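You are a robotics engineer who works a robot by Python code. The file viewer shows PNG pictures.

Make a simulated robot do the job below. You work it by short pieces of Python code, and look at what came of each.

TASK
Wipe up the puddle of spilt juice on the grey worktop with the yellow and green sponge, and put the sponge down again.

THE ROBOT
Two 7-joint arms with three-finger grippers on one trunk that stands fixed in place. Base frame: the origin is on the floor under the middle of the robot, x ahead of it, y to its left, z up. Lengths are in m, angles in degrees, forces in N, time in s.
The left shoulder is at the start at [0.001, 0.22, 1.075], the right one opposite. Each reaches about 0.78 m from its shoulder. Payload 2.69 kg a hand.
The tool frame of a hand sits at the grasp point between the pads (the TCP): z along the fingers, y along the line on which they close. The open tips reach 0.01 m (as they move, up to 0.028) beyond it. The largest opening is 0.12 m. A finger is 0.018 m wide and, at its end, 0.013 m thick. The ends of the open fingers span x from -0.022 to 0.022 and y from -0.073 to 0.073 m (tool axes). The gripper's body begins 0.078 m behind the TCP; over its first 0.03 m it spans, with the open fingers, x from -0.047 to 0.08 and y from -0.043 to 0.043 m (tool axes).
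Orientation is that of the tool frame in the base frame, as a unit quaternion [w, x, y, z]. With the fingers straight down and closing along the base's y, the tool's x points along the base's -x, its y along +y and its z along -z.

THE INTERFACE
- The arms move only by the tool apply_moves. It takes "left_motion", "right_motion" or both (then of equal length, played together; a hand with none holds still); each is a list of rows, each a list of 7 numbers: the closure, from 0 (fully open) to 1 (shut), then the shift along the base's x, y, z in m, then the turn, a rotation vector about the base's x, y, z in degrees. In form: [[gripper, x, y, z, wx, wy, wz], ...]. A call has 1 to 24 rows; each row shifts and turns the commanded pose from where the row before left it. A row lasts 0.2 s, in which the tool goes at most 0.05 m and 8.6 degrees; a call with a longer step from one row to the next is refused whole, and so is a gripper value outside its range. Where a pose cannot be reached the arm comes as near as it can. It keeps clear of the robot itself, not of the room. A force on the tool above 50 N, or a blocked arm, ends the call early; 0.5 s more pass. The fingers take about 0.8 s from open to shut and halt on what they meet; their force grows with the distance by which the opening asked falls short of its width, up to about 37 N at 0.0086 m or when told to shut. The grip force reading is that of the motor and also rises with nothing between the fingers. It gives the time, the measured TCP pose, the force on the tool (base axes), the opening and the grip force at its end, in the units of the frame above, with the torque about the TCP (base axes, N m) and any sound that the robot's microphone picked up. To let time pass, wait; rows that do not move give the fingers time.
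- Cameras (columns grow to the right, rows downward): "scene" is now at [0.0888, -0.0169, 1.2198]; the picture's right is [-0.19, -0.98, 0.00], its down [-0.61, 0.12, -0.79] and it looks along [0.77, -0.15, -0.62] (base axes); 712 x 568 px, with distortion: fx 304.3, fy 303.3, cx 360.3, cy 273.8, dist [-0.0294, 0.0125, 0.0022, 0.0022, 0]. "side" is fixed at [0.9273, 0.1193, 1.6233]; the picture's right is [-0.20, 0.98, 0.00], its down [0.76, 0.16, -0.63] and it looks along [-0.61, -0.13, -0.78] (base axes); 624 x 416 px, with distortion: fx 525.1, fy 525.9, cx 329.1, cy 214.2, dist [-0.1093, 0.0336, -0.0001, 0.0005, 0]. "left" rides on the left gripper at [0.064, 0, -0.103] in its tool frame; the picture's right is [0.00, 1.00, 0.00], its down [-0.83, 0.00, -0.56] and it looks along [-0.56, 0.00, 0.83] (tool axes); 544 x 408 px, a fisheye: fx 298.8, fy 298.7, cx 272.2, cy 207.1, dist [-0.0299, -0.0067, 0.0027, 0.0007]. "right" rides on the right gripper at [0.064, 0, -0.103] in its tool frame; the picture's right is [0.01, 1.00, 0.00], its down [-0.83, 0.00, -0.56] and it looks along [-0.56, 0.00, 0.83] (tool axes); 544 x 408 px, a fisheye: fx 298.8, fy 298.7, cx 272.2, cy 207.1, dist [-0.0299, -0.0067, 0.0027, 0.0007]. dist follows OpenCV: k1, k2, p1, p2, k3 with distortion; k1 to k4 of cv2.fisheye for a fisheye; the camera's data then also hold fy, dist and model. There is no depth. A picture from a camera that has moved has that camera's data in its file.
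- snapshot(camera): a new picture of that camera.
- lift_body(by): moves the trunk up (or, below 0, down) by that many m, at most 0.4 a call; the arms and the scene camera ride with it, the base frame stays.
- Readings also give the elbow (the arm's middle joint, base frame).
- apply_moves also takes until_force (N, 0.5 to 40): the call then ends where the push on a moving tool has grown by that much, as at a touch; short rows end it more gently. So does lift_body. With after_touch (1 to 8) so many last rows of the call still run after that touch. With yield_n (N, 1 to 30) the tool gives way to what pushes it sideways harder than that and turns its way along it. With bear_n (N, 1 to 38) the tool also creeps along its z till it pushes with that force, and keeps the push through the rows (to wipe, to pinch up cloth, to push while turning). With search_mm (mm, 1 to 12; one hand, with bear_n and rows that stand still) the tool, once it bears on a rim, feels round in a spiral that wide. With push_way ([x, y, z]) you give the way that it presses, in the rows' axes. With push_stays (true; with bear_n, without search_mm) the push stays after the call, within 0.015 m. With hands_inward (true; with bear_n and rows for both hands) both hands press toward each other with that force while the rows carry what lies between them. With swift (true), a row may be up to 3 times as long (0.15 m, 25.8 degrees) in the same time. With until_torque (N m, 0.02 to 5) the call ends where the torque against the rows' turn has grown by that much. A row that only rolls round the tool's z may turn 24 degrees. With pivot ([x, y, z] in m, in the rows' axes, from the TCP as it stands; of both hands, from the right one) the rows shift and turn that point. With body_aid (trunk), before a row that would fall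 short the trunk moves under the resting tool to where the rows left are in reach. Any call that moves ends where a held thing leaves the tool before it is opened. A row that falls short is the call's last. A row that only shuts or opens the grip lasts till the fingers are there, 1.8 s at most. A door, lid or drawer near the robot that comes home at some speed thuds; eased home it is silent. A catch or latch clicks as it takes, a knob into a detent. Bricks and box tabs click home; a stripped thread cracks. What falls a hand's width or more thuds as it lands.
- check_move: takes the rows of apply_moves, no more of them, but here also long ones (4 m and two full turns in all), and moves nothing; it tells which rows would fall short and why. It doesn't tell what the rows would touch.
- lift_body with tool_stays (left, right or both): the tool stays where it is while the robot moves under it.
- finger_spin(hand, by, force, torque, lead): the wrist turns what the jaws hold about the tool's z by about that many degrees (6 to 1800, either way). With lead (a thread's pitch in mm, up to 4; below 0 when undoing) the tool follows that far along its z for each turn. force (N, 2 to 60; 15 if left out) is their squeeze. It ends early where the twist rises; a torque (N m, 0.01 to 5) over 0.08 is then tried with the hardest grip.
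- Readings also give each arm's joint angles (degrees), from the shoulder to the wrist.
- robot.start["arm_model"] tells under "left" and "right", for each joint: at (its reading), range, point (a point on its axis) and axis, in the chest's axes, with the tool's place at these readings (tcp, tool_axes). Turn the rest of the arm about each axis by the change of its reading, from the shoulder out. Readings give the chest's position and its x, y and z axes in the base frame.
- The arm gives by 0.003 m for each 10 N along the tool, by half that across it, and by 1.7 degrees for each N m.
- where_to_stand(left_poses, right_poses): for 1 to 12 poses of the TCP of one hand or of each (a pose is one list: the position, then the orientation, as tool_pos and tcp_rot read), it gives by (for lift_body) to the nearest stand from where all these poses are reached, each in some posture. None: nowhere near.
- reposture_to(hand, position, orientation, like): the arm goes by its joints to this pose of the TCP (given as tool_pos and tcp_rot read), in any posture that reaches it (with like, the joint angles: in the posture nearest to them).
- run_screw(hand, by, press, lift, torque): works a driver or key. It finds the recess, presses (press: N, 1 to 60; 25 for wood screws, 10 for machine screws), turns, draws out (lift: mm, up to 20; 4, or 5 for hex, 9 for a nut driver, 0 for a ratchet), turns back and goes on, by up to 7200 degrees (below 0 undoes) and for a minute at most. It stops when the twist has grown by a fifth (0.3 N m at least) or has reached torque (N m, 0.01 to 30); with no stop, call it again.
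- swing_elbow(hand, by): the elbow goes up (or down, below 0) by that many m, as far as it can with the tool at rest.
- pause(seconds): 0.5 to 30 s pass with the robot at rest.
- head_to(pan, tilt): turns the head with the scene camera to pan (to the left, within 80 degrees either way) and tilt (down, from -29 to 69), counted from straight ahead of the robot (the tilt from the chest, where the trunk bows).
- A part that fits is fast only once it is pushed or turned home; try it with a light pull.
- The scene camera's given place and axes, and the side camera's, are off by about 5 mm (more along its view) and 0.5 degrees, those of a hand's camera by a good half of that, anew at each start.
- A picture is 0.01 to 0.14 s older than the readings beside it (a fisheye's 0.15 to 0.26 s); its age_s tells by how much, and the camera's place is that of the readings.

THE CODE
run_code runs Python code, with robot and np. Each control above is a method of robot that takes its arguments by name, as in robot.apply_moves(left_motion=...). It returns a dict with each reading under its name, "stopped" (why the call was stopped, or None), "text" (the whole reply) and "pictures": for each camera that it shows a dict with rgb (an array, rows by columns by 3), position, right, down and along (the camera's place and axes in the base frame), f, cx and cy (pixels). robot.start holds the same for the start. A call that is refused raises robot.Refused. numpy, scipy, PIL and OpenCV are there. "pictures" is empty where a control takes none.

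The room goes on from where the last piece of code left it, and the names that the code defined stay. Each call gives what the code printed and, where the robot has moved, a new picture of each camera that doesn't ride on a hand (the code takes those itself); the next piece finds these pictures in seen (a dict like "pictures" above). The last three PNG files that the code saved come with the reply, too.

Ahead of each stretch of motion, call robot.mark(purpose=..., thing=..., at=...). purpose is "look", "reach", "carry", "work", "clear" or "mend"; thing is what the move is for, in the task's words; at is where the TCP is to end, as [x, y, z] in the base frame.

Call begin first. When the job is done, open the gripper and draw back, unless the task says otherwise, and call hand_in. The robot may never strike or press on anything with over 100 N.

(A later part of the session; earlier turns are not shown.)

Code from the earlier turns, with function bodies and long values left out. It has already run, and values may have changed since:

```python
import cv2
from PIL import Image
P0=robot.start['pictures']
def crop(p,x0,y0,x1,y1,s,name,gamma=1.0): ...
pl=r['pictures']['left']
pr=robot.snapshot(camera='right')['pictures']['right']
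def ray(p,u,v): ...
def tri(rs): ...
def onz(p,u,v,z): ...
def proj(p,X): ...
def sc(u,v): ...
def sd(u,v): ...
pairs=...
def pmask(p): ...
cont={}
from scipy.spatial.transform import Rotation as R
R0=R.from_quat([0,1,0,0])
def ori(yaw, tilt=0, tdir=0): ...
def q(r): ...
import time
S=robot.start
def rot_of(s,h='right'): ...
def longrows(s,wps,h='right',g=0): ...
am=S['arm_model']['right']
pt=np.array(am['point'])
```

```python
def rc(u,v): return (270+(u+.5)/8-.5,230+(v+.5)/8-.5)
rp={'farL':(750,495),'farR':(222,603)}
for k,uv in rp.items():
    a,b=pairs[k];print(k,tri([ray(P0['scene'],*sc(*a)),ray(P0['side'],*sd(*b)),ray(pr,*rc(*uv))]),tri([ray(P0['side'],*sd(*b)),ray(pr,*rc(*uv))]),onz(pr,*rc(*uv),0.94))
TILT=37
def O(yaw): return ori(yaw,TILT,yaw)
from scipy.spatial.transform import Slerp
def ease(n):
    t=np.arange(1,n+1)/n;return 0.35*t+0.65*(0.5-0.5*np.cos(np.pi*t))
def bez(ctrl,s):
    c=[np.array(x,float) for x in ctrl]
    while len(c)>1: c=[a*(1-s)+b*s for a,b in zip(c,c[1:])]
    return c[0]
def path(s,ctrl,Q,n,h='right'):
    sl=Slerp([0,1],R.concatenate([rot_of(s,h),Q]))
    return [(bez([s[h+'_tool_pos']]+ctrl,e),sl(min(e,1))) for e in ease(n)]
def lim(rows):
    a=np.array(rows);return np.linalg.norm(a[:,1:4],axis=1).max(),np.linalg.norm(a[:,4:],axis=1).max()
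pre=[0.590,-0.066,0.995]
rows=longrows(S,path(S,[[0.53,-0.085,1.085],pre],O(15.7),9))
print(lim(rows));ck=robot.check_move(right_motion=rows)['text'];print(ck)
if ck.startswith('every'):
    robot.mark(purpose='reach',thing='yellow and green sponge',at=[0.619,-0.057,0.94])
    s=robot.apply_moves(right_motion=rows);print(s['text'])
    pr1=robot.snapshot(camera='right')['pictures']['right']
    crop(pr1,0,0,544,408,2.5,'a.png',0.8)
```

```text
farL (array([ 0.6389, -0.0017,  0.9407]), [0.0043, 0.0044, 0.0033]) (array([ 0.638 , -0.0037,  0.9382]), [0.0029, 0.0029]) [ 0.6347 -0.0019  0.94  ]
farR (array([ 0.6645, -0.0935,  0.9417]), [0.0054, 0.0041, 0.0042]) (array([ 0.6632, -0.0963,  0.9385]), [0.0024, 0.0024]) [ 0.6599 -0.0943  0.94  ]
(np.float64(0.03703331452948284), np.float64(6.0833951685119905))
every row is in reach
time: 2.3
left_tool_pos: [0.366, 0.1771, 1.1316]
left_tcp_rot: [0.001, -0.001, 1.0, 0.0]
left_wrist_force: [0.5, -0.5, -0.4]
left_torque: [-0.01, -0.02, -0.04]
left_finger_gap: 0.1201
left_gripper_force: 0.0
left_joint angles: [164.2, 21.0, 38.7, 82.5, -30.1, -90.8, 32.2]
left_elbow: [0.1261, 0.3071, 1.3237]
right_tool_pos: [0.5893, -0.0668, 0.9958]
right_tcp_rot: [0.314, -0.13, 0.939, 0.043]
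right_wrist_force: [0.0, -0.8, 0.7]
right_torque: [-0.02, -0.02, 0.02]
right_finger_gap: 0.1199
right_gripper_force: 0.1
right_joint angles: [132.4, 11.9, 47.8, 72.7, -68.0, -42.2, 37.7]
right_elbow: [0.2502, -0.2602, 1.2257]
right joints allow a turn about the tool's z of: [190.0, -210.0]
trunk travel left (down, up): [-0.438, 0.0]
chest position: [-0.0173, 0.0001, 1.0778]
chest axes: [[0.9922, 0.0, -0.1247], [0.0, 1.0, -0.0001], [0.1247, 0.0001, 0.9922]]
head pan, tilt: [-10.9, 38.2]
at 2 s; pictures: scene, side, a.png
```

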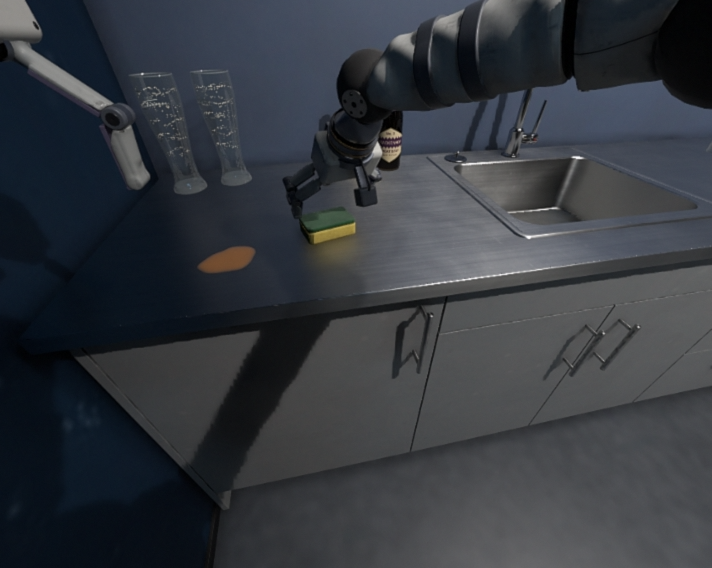

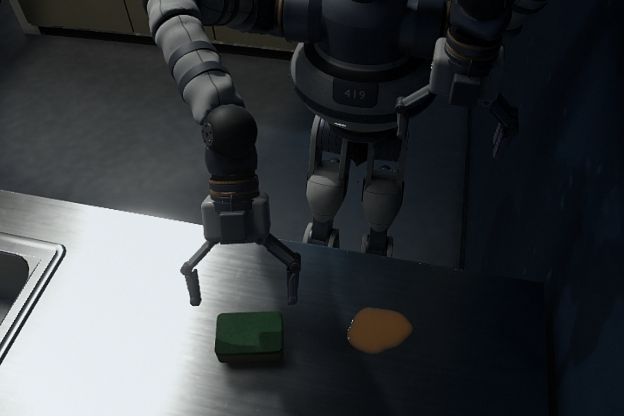

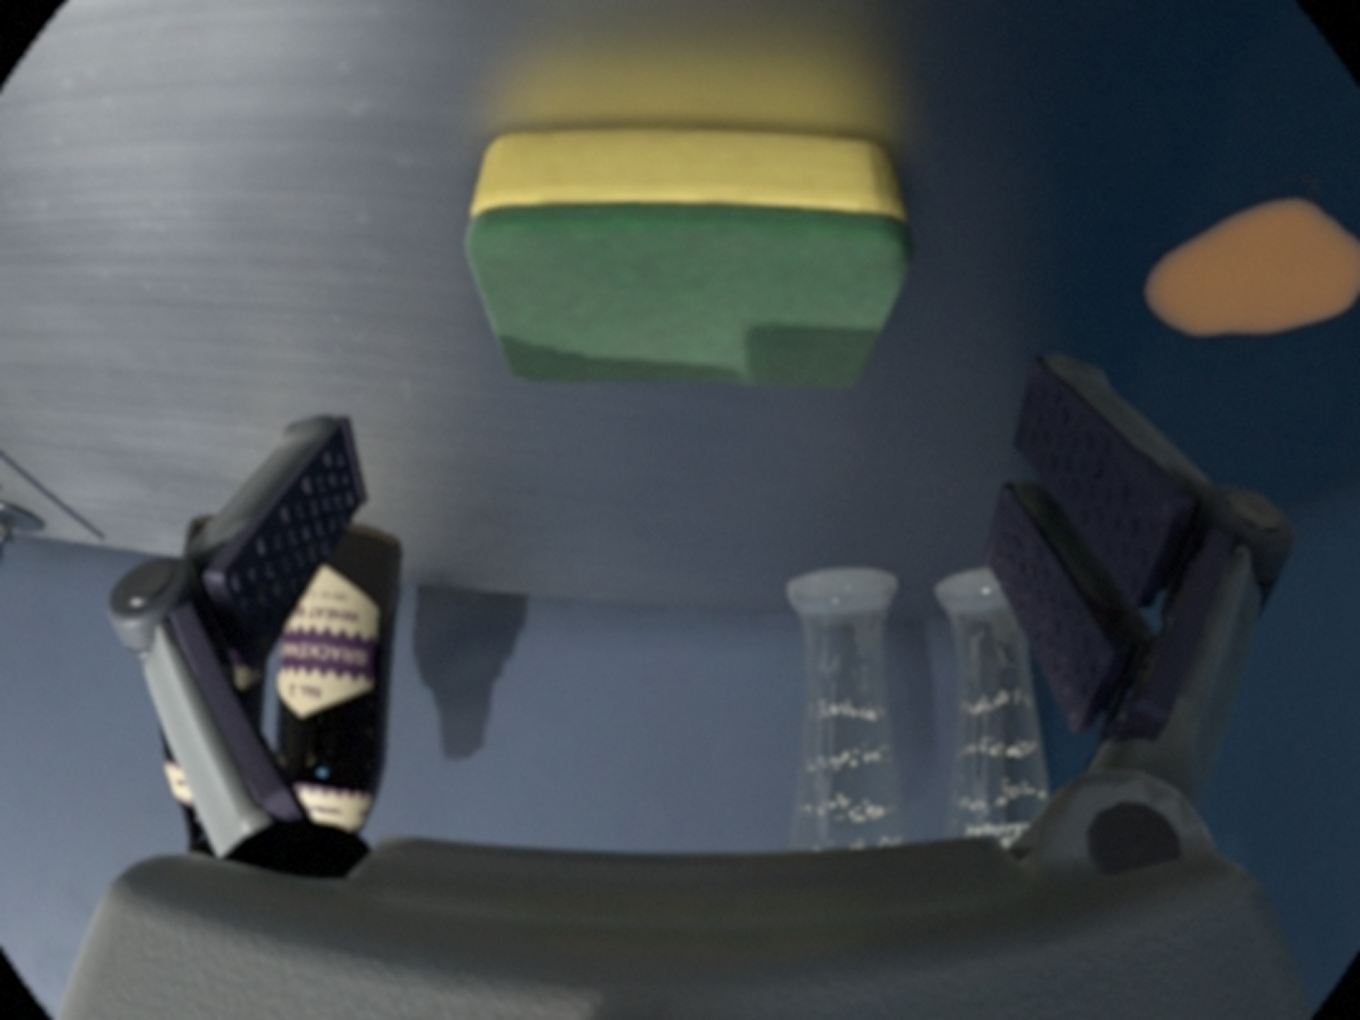

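```python
from scipy.optimize import least_squares
from scipy.spatial import ConvexHull
side1=seen['side'];scene1=seen['scene']
def smask(p,box,kind):
    a=cv2.GaussianBlur(p['rgb'],(0,0),0.6).astype(float)
    g=(a[...,1]-0.5*(a[...,0]+a[...,2]))/(a.mean(2)+10)
    m=(g>0.13)&(a[...,1]>a[...,0])
    if kind=='all': m|=((a[...,0]-a[...,2]>45)&(a[...,0]>135))
    mm=np.zeros(m.shape,np.uint8);x0,y0,x1,y1=box;mm[y0:y1,x0:x1]=m[y0:y1,x0:x1]
    mm=cv2.morphologyEx(mm,cv2.MORPH_OPEN,np.ones((3,3)))
    ys,xs=np.nonzero(mm);return np.stack([xs,ys],1)
views=[(pr,(280,240,370,310),'all',.003,.3),(pr1,(180,51,372,160),'all',.003,.3),(P0['side'],(210,305,290,360),'green',.005,.5),(P0['scene'],(295,203,360,245),'all',.005,.5)]
dirs=np.array([[np.cos(a),np.sin(a)] for a in np.linspace(0,2*np.pi,48,endpoint=False)])
sup=[(smask(p,b,k)@dirs.T).max(0)+0.3 for p,b,k,_,_ in views]
def boxpts(x,kind):
    cx,cy,z0,h,L,W,yaw,r=x[:8];P=[]
    for sx in(-1,1):
        for sy in(-1,1):
            for a in np.linspace(0,np.pi/2,6): P.append([sx*(W/2-r+r*np.cos(a)),sy*(L/2-r+r*np.sin(a))])
    c,s_=np.cos(yaw),np.sin(yaw);P=np.array(P)@np.array([[c,s_],[-s_,c]])+[cx,cy]
    zs=[z0,z0+h] if kind=='all' else [z0+h*0.8,z0+h]
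    return np.vstack([np.c_[P,np.full(len(P),z)] for z in zs])
def pert(p,d):
    p=dict(p);A=np.stack([p['right'],p['down'],p['along']],1)
    p['position']=p['position']+A@d[:3];B=A@R.from_rotvec(d[3:],degrees=True).as_matrix()
    p['right'],p['down'],p['along']=B.T;return p
idx=[0,0,1,2]
def res(x):
    o=[]
    for (p,b,k,sp,sr),su,i in zip(views,sup,idx):
        d=x[8+6*i:14+6*i];o+=list(((proj(pert(p,d),boxpts(x,k))@dirs.T).max(0)-su)/1.5)
    for i,(sp,sr) in enumerate([(.002,.25),(.004,.4),(.004,.4)]):
        d=x[8+6*i:14+6*i];o+=list(d[:3]/sp)+list(d[3:]/sr)
    return np.array(o)
x0=np.r_[0.622,-0.056,0.906,0.033,0.095,0.064,np.radians(15.7),0.006,np.zeros(18)]
f=least_squares(res,x0,x_scale=np.r_[[.003]*6,.02,.003,([.003]*3+[.3]*3)*3]);print(f.x[:8],np.degrees(f.x[6]),f.x[8:].reshape(3,6),f.cost)
print(np.sqrt(np.diag(np.linalg.inv(f.jac.T@f.jac)))[:8])
T=np.array(s['right_tool_pos']);Rm=rot_of(s)
tips=T+Rm.apply([[.009,-.06,.01],[-.009,-.06,.01],[.022,.06,.01],[-.022,.06,.01],[.004,.06,.01],[-.004,.06,.01]])
def over(p,pts,box,sc_,name,g=.6):
    x0,y0,x1,y1=box;a=((p['rgb'][y0:y1,x0:x1]/255)**g*255).astype(np.uint8);a=cv2.resize(a,None,fx=sc_,fy=sc_,interpolation=cv2.INTER_CUBIC)
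    for u,v in proj(p,pts): cv2.circle(a,(int((u-x0+.5)*sc_),int((v-y0+.5)*sc_)),2,(255,0,0),-1)
    Image.fromarray(a).save(name)
allp=np.vstack([tips,boxpts(f.x,'all')])
over(pert(pr1,f.x[8:14]),allp,(60,30,500,300),3,'a.png');over(pert(side1,f.x[14:20]),allp,(170,250,320,380),7,'b.png');over(pert(scene1,f.x[20:26]),allp,(270,165,390,255),9,'c.png')
```

```text
[ 0.6184 -0.0567  0.9185  0.024   0.0962  0.071   0.2201  0.0142] 12.608510946569432 [[ 0.001   0.0017 -0.0018 -0.359  -0.1411 -0.1536]
 [ 0.0008 -0.0019  0.0007  0.2376  0.1762 -0.0181]
 [ 0.0008  0.0014 -0.0034  0.0097  0.1937 -0.0481]] 56.545027570326255
[0.0017 0.0019 0.0024 0.0011 0.0009 0.0015 0.0084 0.0014]
at 2 s; pictures: a.png, b.png, c.png
```

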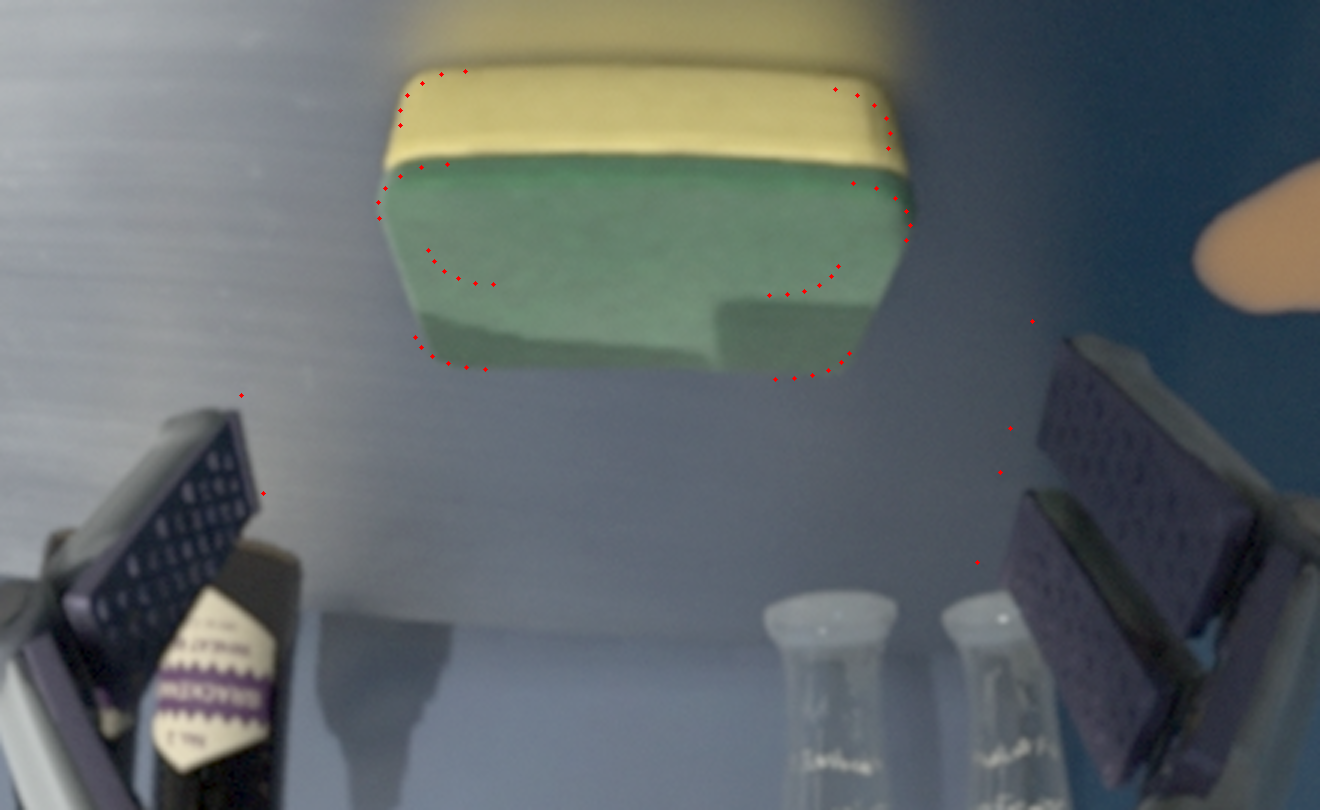

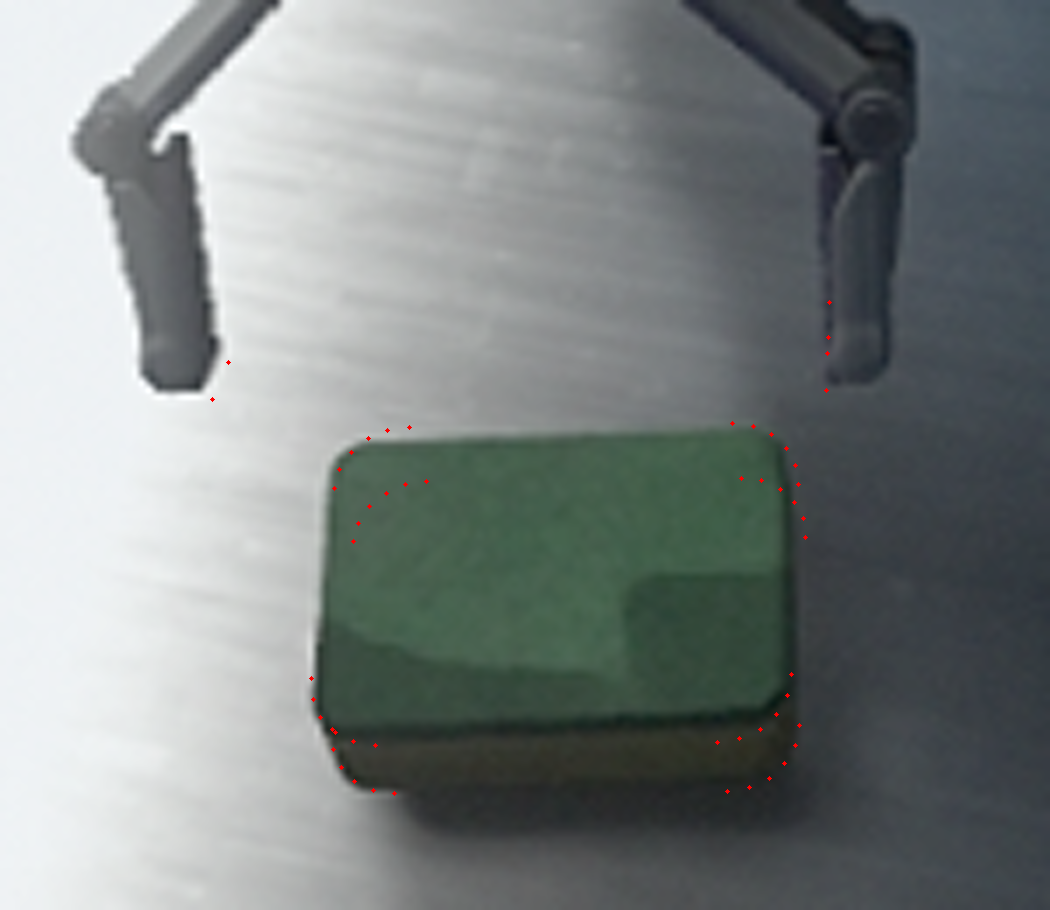

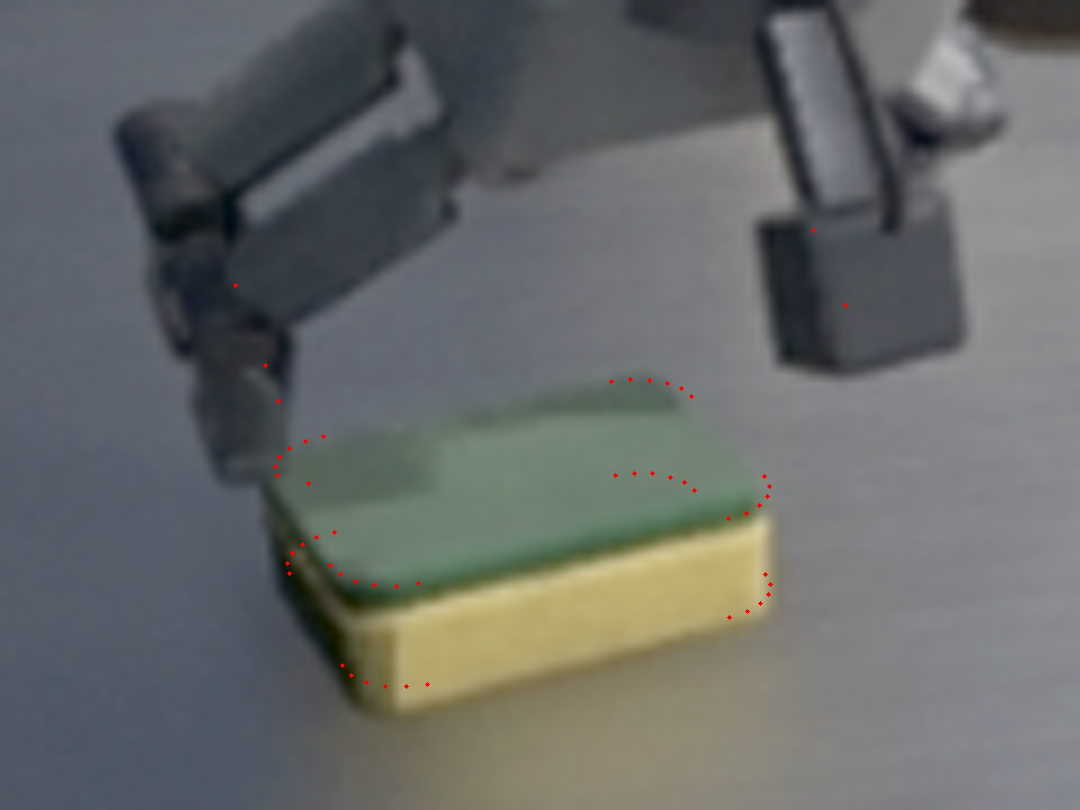

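```python
E=[(pr1,0,(60,30,3),dict(nb=[(470,68),(640,63),(820,71)],ny=[(450,157),(640,154),(850,163)],ft=[(470,368),(640,370),(800,374)],rt=[(390,245),(415,315)],lt=[(900,250),(870,320)])),
(side1,1,(170,250,7),dict(nt=[(400,440),(720,431)],fy=[(400,737),(720,724)],fb=[(400,789),(720,779)],rt=[(328,510),(316,660)],lt=[(786,480),(791,660)])),
(scene1,2,(270,165,9),dict(ft=[(350,437),(580,385)],ny=[(430,601),(720,527)],nb=[(440,703),(720,627)],rt=[(700,425),(750,480)],lb=[(285,590),(335,680)])),
(pr,0,(270,230,8),dict(nb=[(220,214),(620,126)],ny=[(230,330),(660,240)],ft=[(300,586),(680,506)],rt=[(170,450),(198,540)],lt=[(738,320),(744,450)]))]
def res2(x):
    cx,cy,z0,h,L,W,yaw,hy=x[:8];a=np.array([np.cos(yaw),np.sin(yaw),0]);b=np.array([-a[1],a[0],0]);o=[]
    for p,i,(ox,oy,k),ed in E:
        pp=pert(p,x[8+6*i:14+6*i])
        for n,pts in ed.items():
            c=np.array([cx,cy,z0+{'b':0,'y':hy,'t':h}[n[1]]])+{'n':-a*W/2,'f':a*W/2,'l':b*L/2,'r':-b*L/2}[n[0]];dl=b if n[0] in 'nf' else a
            for u,v in pts:
                oo,d=ray(pp,ox+u/k-.5,oy+v/k-.5);nn=np.cross(c-oo,dl);o.append(d@nn/np.linalg.norm(nn)*p['f']/0.7)
    for p,i,uv in [(P0['scene'],2,(228.12,259.55)),(P0['side'],1,(377.53,329.25)),(pl,3,(232.15,230.43))]:
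        o+=list((proj(pert(p,x[8+6*i:14+6*i]),[x[32],x[33],z0+.001])[0]-uv)/0.8)
    for i,(sp,sr) in enumerate([(.002,.25),(.004,.4),(.004,.4),(.002,.25)]):
        d=x[8+6*i:14+6*i];o+=list(d[:3]/sp)+list(d[3:]/sr)
    return np.array(o)
x0=np.r_[0.622,-0.056,0.906,0.033,0.095,0.064,np.radians(15.7),0.025,np.zeros(24),.562,.123]
f=least_squares(res2,x0,x_scale=np.r_[[.003]*6,.02,.003,([.003]*3+[.3]*3)*4,.003,.003]);print(f.x[:8],np.degrees(f.x[6]),f.x[8:32].reshape(4,6),f.x[32:],f.cost)
print(np.sqrt(np.diag(np.linalg.inv(f.jac.T@f.jac)))[:8])
CAL=dict(right=f.x[8:14],side=f.x[14:20],scene=f.x[20:26],left=f.x[26:32])
```

```text
[ 0.6167 -0.0562  0.9104  0.0319  0.0944  0.0634  0.2632  0.025 ] 15.082631376207159 [[ 0.0005  0.0008 -0.0016 -0.1125  0.0411  0.0841]
 [ 0.0013 -0.0019 -0.0007  0.3196  0.2028 -0.4308]
 [ 0.0024  0.0006  0.0001 -0.2004  0.1876  0.3052]
 [ 0.0006  0.0002  0.0001 -0.0195  0.0713 -0.0083]] [0.5576 0.1239] 13.292287421260085
[0.0018 0.0016 0.0024 0.0016 0.0008 0.0015 0.0064 0.0005]
at 2 s; pictures: none, as the robot has not moved
```

```python
G=np.array([0.612,-0.0575,0.944]);YG=15.1;ZT=0.9104
rows=longrows(s,path(s,[G],O(YG),4))+[[0.32,0,0,0,0,0,0]]
print(lim(rows));ck=robot.check_move(right_motion=rows)['text'];print(ck)
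if ck.startswith('every'):
    robot.mark(purpose='reach',thing='yellow and green sponge',at=G.tolist())
    s=robot.apply_moves(right_motion=rows);print(s['text'])
    pr2=robot.snapshot(camera='right')['pictures']['right']
    crop(pr2,0,0,544,408,2.5,'a.png',0.8)
    crop(robot.snapshot(camera='side')['pictures']['side'],170,260,330,390,6,'b.png',0.6)
    crop(robot.snapshot(camera='scene')['pictures']['scene'],260,165,400,265,7,'c.png',0.6)
```

```text
(np.float64(0.018186635504683527), np.float64(0.20625201209457852))
every row is in reach
time: 4.5
left_tool_pos: [0.3659, 0.1771, 1.131]
left_tcp_rot: [0.0, -0.001, 1.0, 0.0]
left_wrist_force: [0.0, 0.2, -0.6]
left_torque: [0.03, 0.01, 0.01]
left_finger_gap: 0.1201
left_gripper_force: 0.0
left_joint angles: [164.0, 21.0, 38.7, 82.5, -30.1, -90.7, 32.2]
left_elbow: [0.1314, 0.3086, 1.3246]
right_tool_pos: [0.6121, -0.0565, 0.9462]
right_tcp_rot: [0.314, -0.126, 0.94, 0.042]
right_wrist_force: [-1.0, 0.8, 3.3]
right_torque: [0.03, 0.02, -0.01]
right_finger_gap: 0.0831
right_gripper_force: 4.7
right_joint angles: [124.7, 7.4, 45.4, 65.3, -68.4, -38.1, 37.5]
right_elbow: [0.2711, -0.2369, 1.1937]
right joints allow a turn about the tool's z of: [190.0, -210.0]
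trunk travel left (down, up): [-0.438, 0.0]
chest position: [-0.0178, -0.0, 1.0779]
chest axes: [[0.9923, 0.0, -0.1238], [0.0, 1.0, 0.0], [0.1238, 0.0, 0.9923]]
head pan, tilt: [-10.9, 38.2]
at 4 s; pictures: scene, side, a.png, b.png, c.png
```

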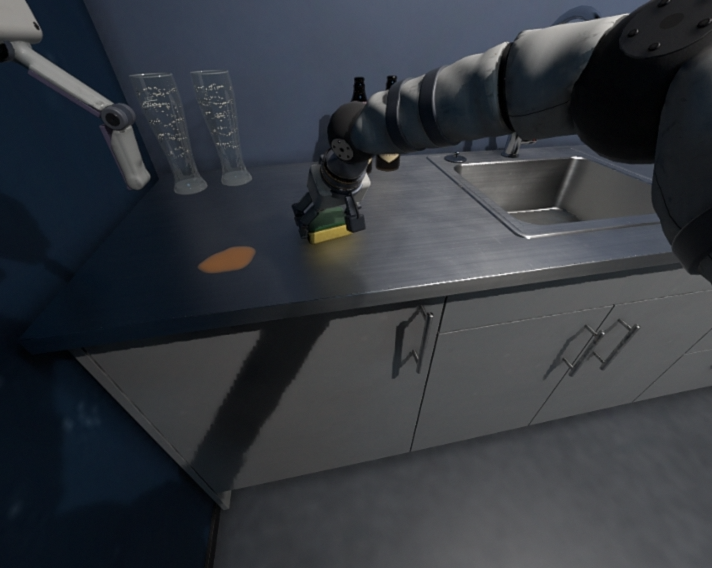

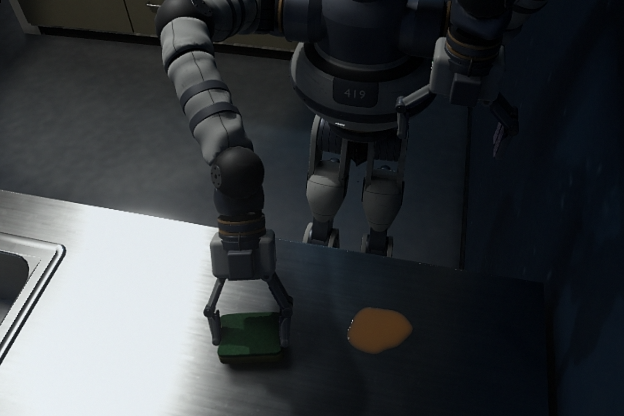

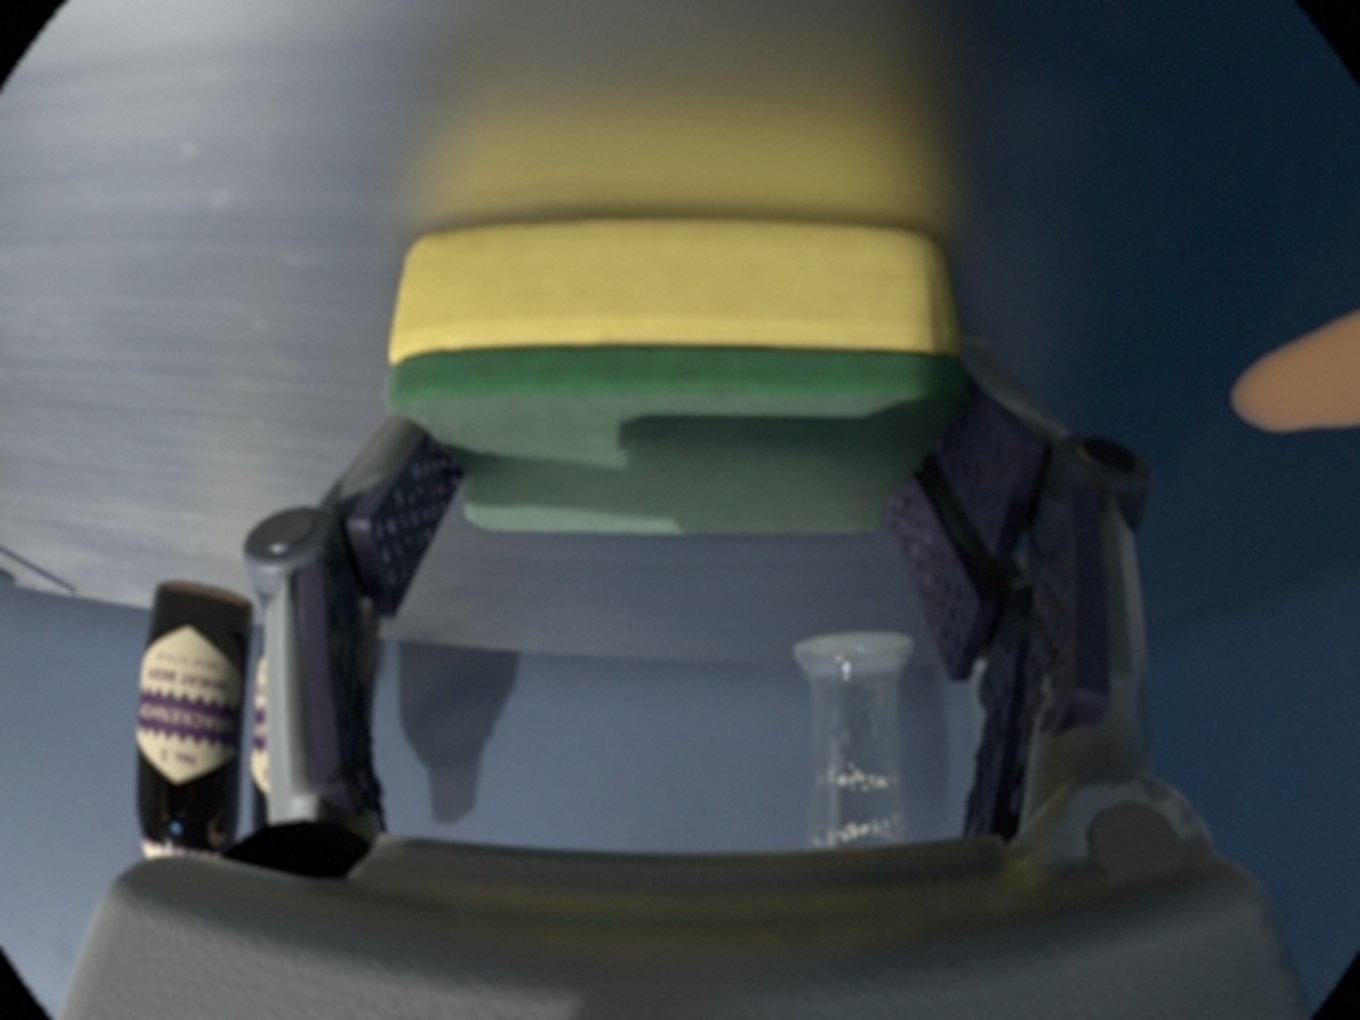

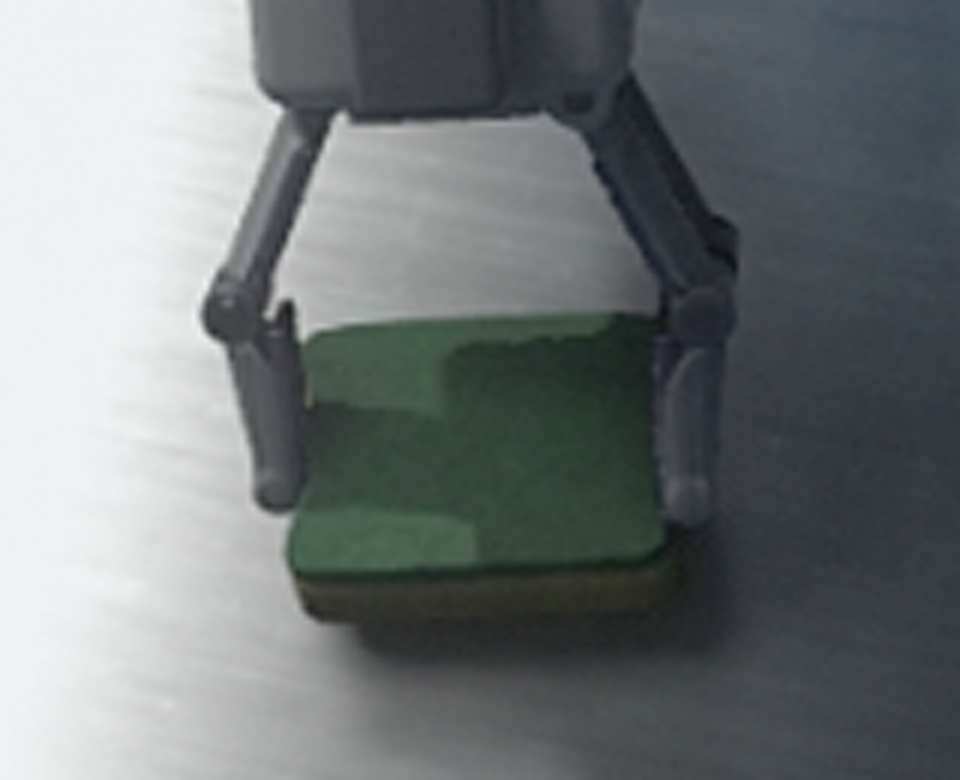

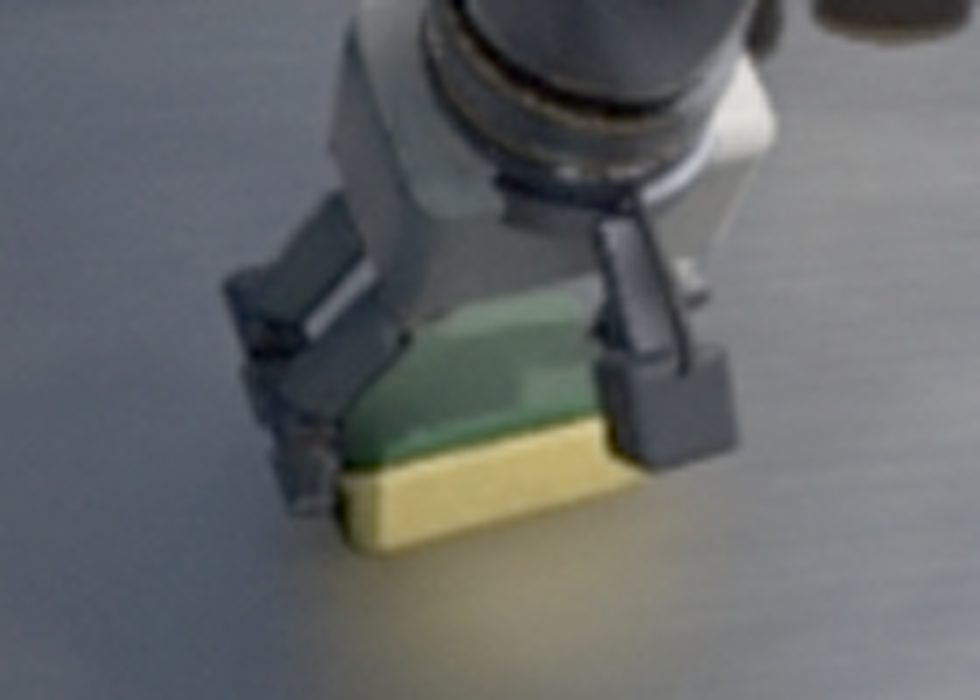

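```python
sG=s
PW={k:np.array([onz(pert(p,CAL[k]),u,v,ZT+.001) for u,v in c]) for k,(p,c) in cont.items()}
PC=np.array([0.5576,0.1239,0]);YW=33
A=np.array([np.cos(np.radians(YW)),np.sin(np.radians(YW)),0]);B=np.array([-A[1],A[0],0])
for k,W in PW.items(): print(k,((W-PC)@A).min(),((W-PC)@A).max(),((W-PC)@B).min(),((W-PC)@B).max())
def tcp(a,b,z): return PC+(a-0.0045)*A+(b+0.001)*B+[0,0,z]
GC=0.385
st=tcp(-0.021,-0.095,0.953);print(st)
p0=np.array(s['right_tool_pos'])
wr=path(s,[p0+[0,0,0.04],st+[0,0,0.035],st],O(YW),8)
wl=path(s,[[0.366,0.222,1.191]],R.from_euler('x',8,degrees=True)*R0,8,'left')
rr=[[GC,0,0,0,0,0,0]]+longrows(s,wr,g=GC);rl=[[0,0,0,0,0,0,0]]+longrows(s,wl,'left')
ext=[(tcp(a,b,0.944),O(YW)) for a,b in [(-.021,-.095),(-.021,.04),(.018,.04),(.018,-.06)]]
ck=robot.check_move(right_motion=longrows(s,wr+ext,g=GC),left_motion=longrows(s,wl+[wl[-1]]*4,'left'))['text'];print(ck,lim(rr),lim(rl))
if ck.startswith('every'):
    robot.mark(purpose='carry',thing='yellow and green sponge',at=st.tolist())
    s=robot.apply_moves(right_motion=rr,left_motion=rl);print(s['text'])
def look():
    global LP
    LP={c:robot.snapshot(camera=c)['pictures'][c] for c in ['right','left','side','scene']}
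    crop(LP['right'],0,0,544,408,2,'a.png',0.7)
    crop(LP['side'],230,240,470,400,4.5,'b.png',0.55)
    crop(LP['scene'],150,170,370,310,5,'c.png',0.55)
look()
```

```text
scene -0.03865611558987508 0.03126436127433144 -0.04476756823434212 0.04753692023990719
side -0.03818926970647473 0.03167275578957454 -0.045783484245875646 0.04601046749297318
left -0.03667313422822321 0.03191032027822373 -0.04713443360317982 0.043931433648107754
[0.5874 0.0312 0.953 ]
every row is in reach (np.float64(0.022513665203358593), np.float64(2.981509185178374)) (np.float64(0.012599089733022659), np.float64(1.3451146708550827))
time: 7.2
left_tool_pos: [0.3653, 0.2216, 1.1929]
left_tcp_rot: [0.0, -0.001, 0.998, 0.07]
left_wrist_force: [0.2, 0.1, -1.0]
left_torque: [-0.02, 0.0, -0.04]
left_finger_gap: 0.1201
left_gripper_force: 0.2
left_joint angles: [165.4, 17.2, 36.5, 68.2, -34.2, -105.1, 23.6]
left_elbow: [0.1276, 0.2909, 1.3286]
right_tool_pos: [0.5869, 0.031, 0.9519]
right_tcp_rot: [0.307, -0.266, 0.909, 0.093]
right_wrist_force: [0.2, 0.0, 1.7]
right_torque: [-0.03, 0.0, -0.01]
right_finger_gap: 0.0743
right_gripper_force: 4.4
right_joint angles: [120.8, 4.0, 55.7, 62.3, -65.4, -39.5, 20.5]
right_elbow: [0.2731, -0.2172, 1.178]
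left joints allow a turn about the tool's z of: [200.0, -150.0]
right joints allow a turn about the tool's z of: [200.0, -190.0]
trunk travel left (down, up): [-0.438, 0.0]
chest position: [-0.0176, -0.0002, 1.0777]
chest axes: [[0.9922, 0.0, -0.125], [0.0, 1.0, 0.0002], [0.125, -0.0002, 0.9922]]
head pan, tilt: [-10.9, 38.2]
at 7 s; pictures: scene, side, a.png, b.png, c.png
```

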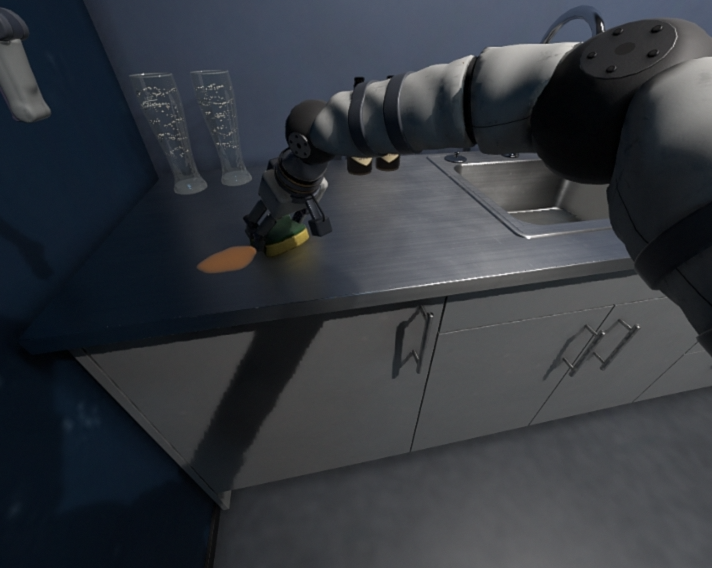

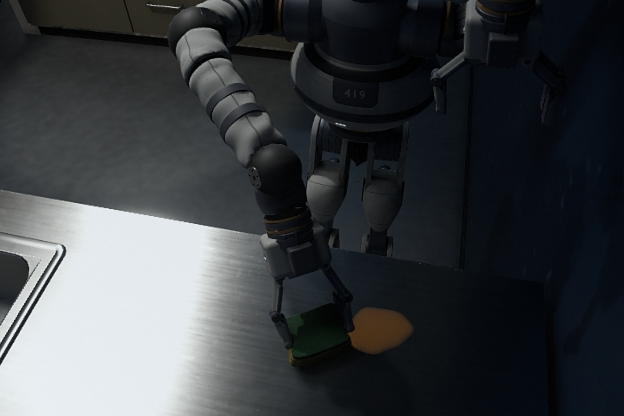

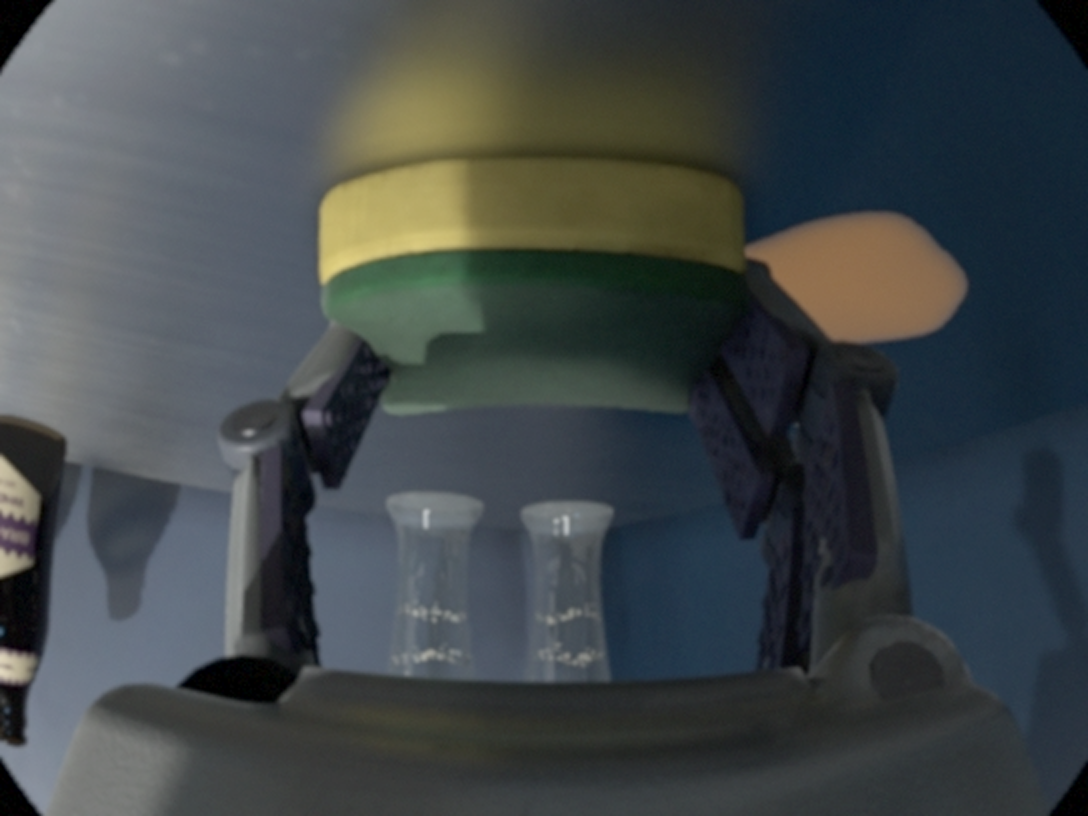

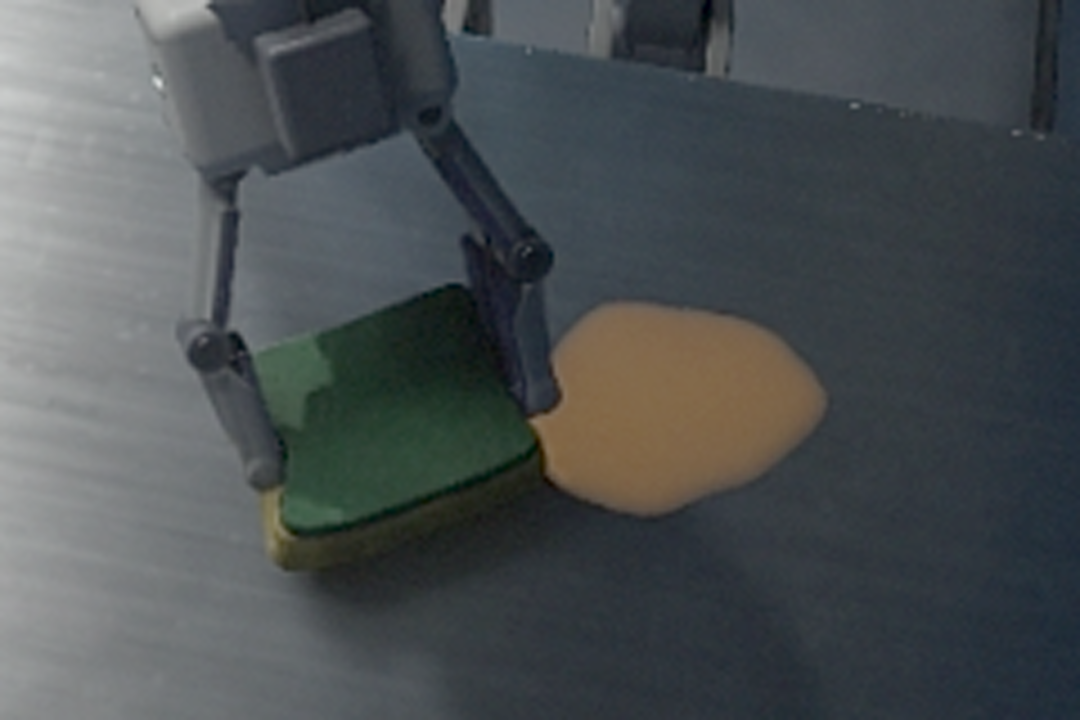

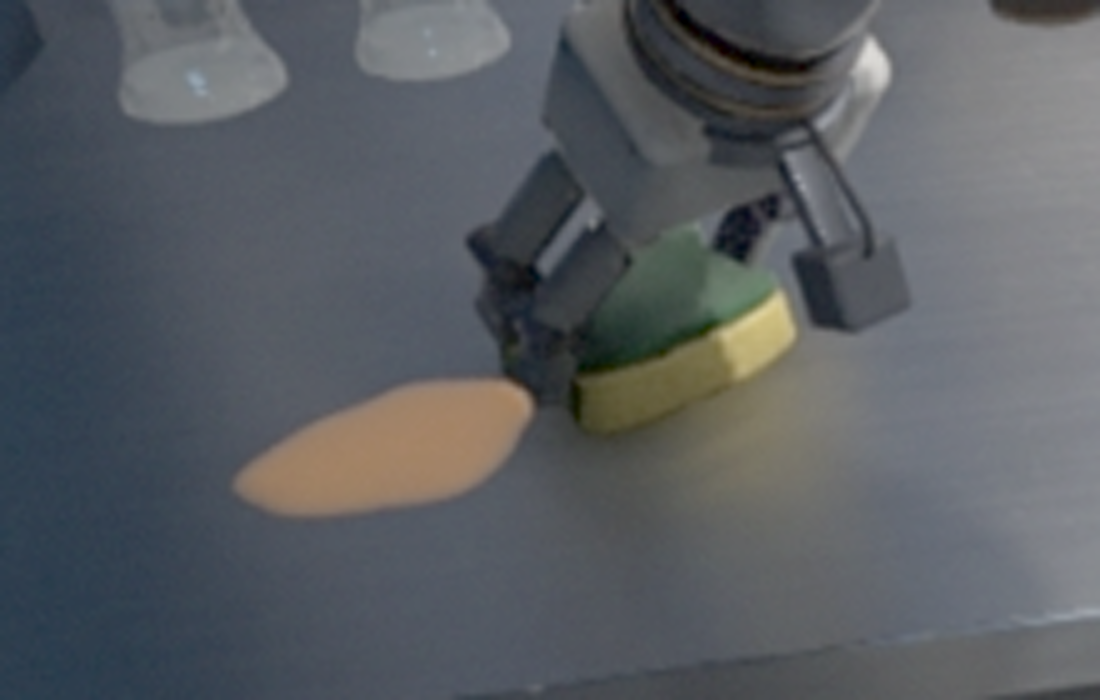

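```python
n=18;e=np.diff(np.r_[0,ease(n)])
rows=[[GC,*(B*0.135*d),0,0,0] for d in e];rows[0][3]=-0.0015
rows=[[float(x) for x in r] for r in rows]
robot.mark(purpose='work',thing='puddle of spilt juice',at=tcp(-.021,.04,0.949).tolist())
s=robot.apply_moves(right_motion=rows,bear_n=3.5,push_way=[0,0,-1]);print(s['text'])
look()
```

```text
time: 11.2
left_tool_pos: [0.3653, 0.2216, 1.1928]
left_tcp_rot: [0.0, -0.001, 0.998, 0.07]
left_wrist_force: [0.2, -0.7, 0.3]
left_torque: [-0.03, -0.02, -0.01]
left_finger_gap: 0.1201
left_gripper_force: 0.0
left_joint angles: [165.4, 17.2, 36.5, 68.2, -34.2, -105.2, 23.6]
left_elbow: [0.124, 0.287, 1.3296]
right_tool_pos: [0.5129, 0.1425, 0.9465]
right_tcp_rot: [0.308, -0.266, 0.909, 0.091]
right_wrist_force: [0.9, -2.1, 3.2]
right_torque: [-0.08, -0.05, 0.0]
right_finger_gap: 0.0743
right_gripper_force: 5.2
right_joint angles: [128.6, -12.2, 50.9, 67.8, -66.3, -35.6, 42.6]
right_elbow: [0.2498, -0.1347, 1.207]
right joints allow a turn about the tool's z of: [100.0, -210.0]
trunk travel left (down, up): [-0.438, 0.0]
chest position: [-0.0175, -0.0002, 1.0777]
chest axes: [[0.9921, 0.0, -0.1252], [0.0, 1.0, 0.0002], [0.1252, -0.0002, 0.9921]]
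head pan, tilt: [-10.9, 38.2]
at 11 s; pictures: scene, side, a.png, b.png, c.png
```

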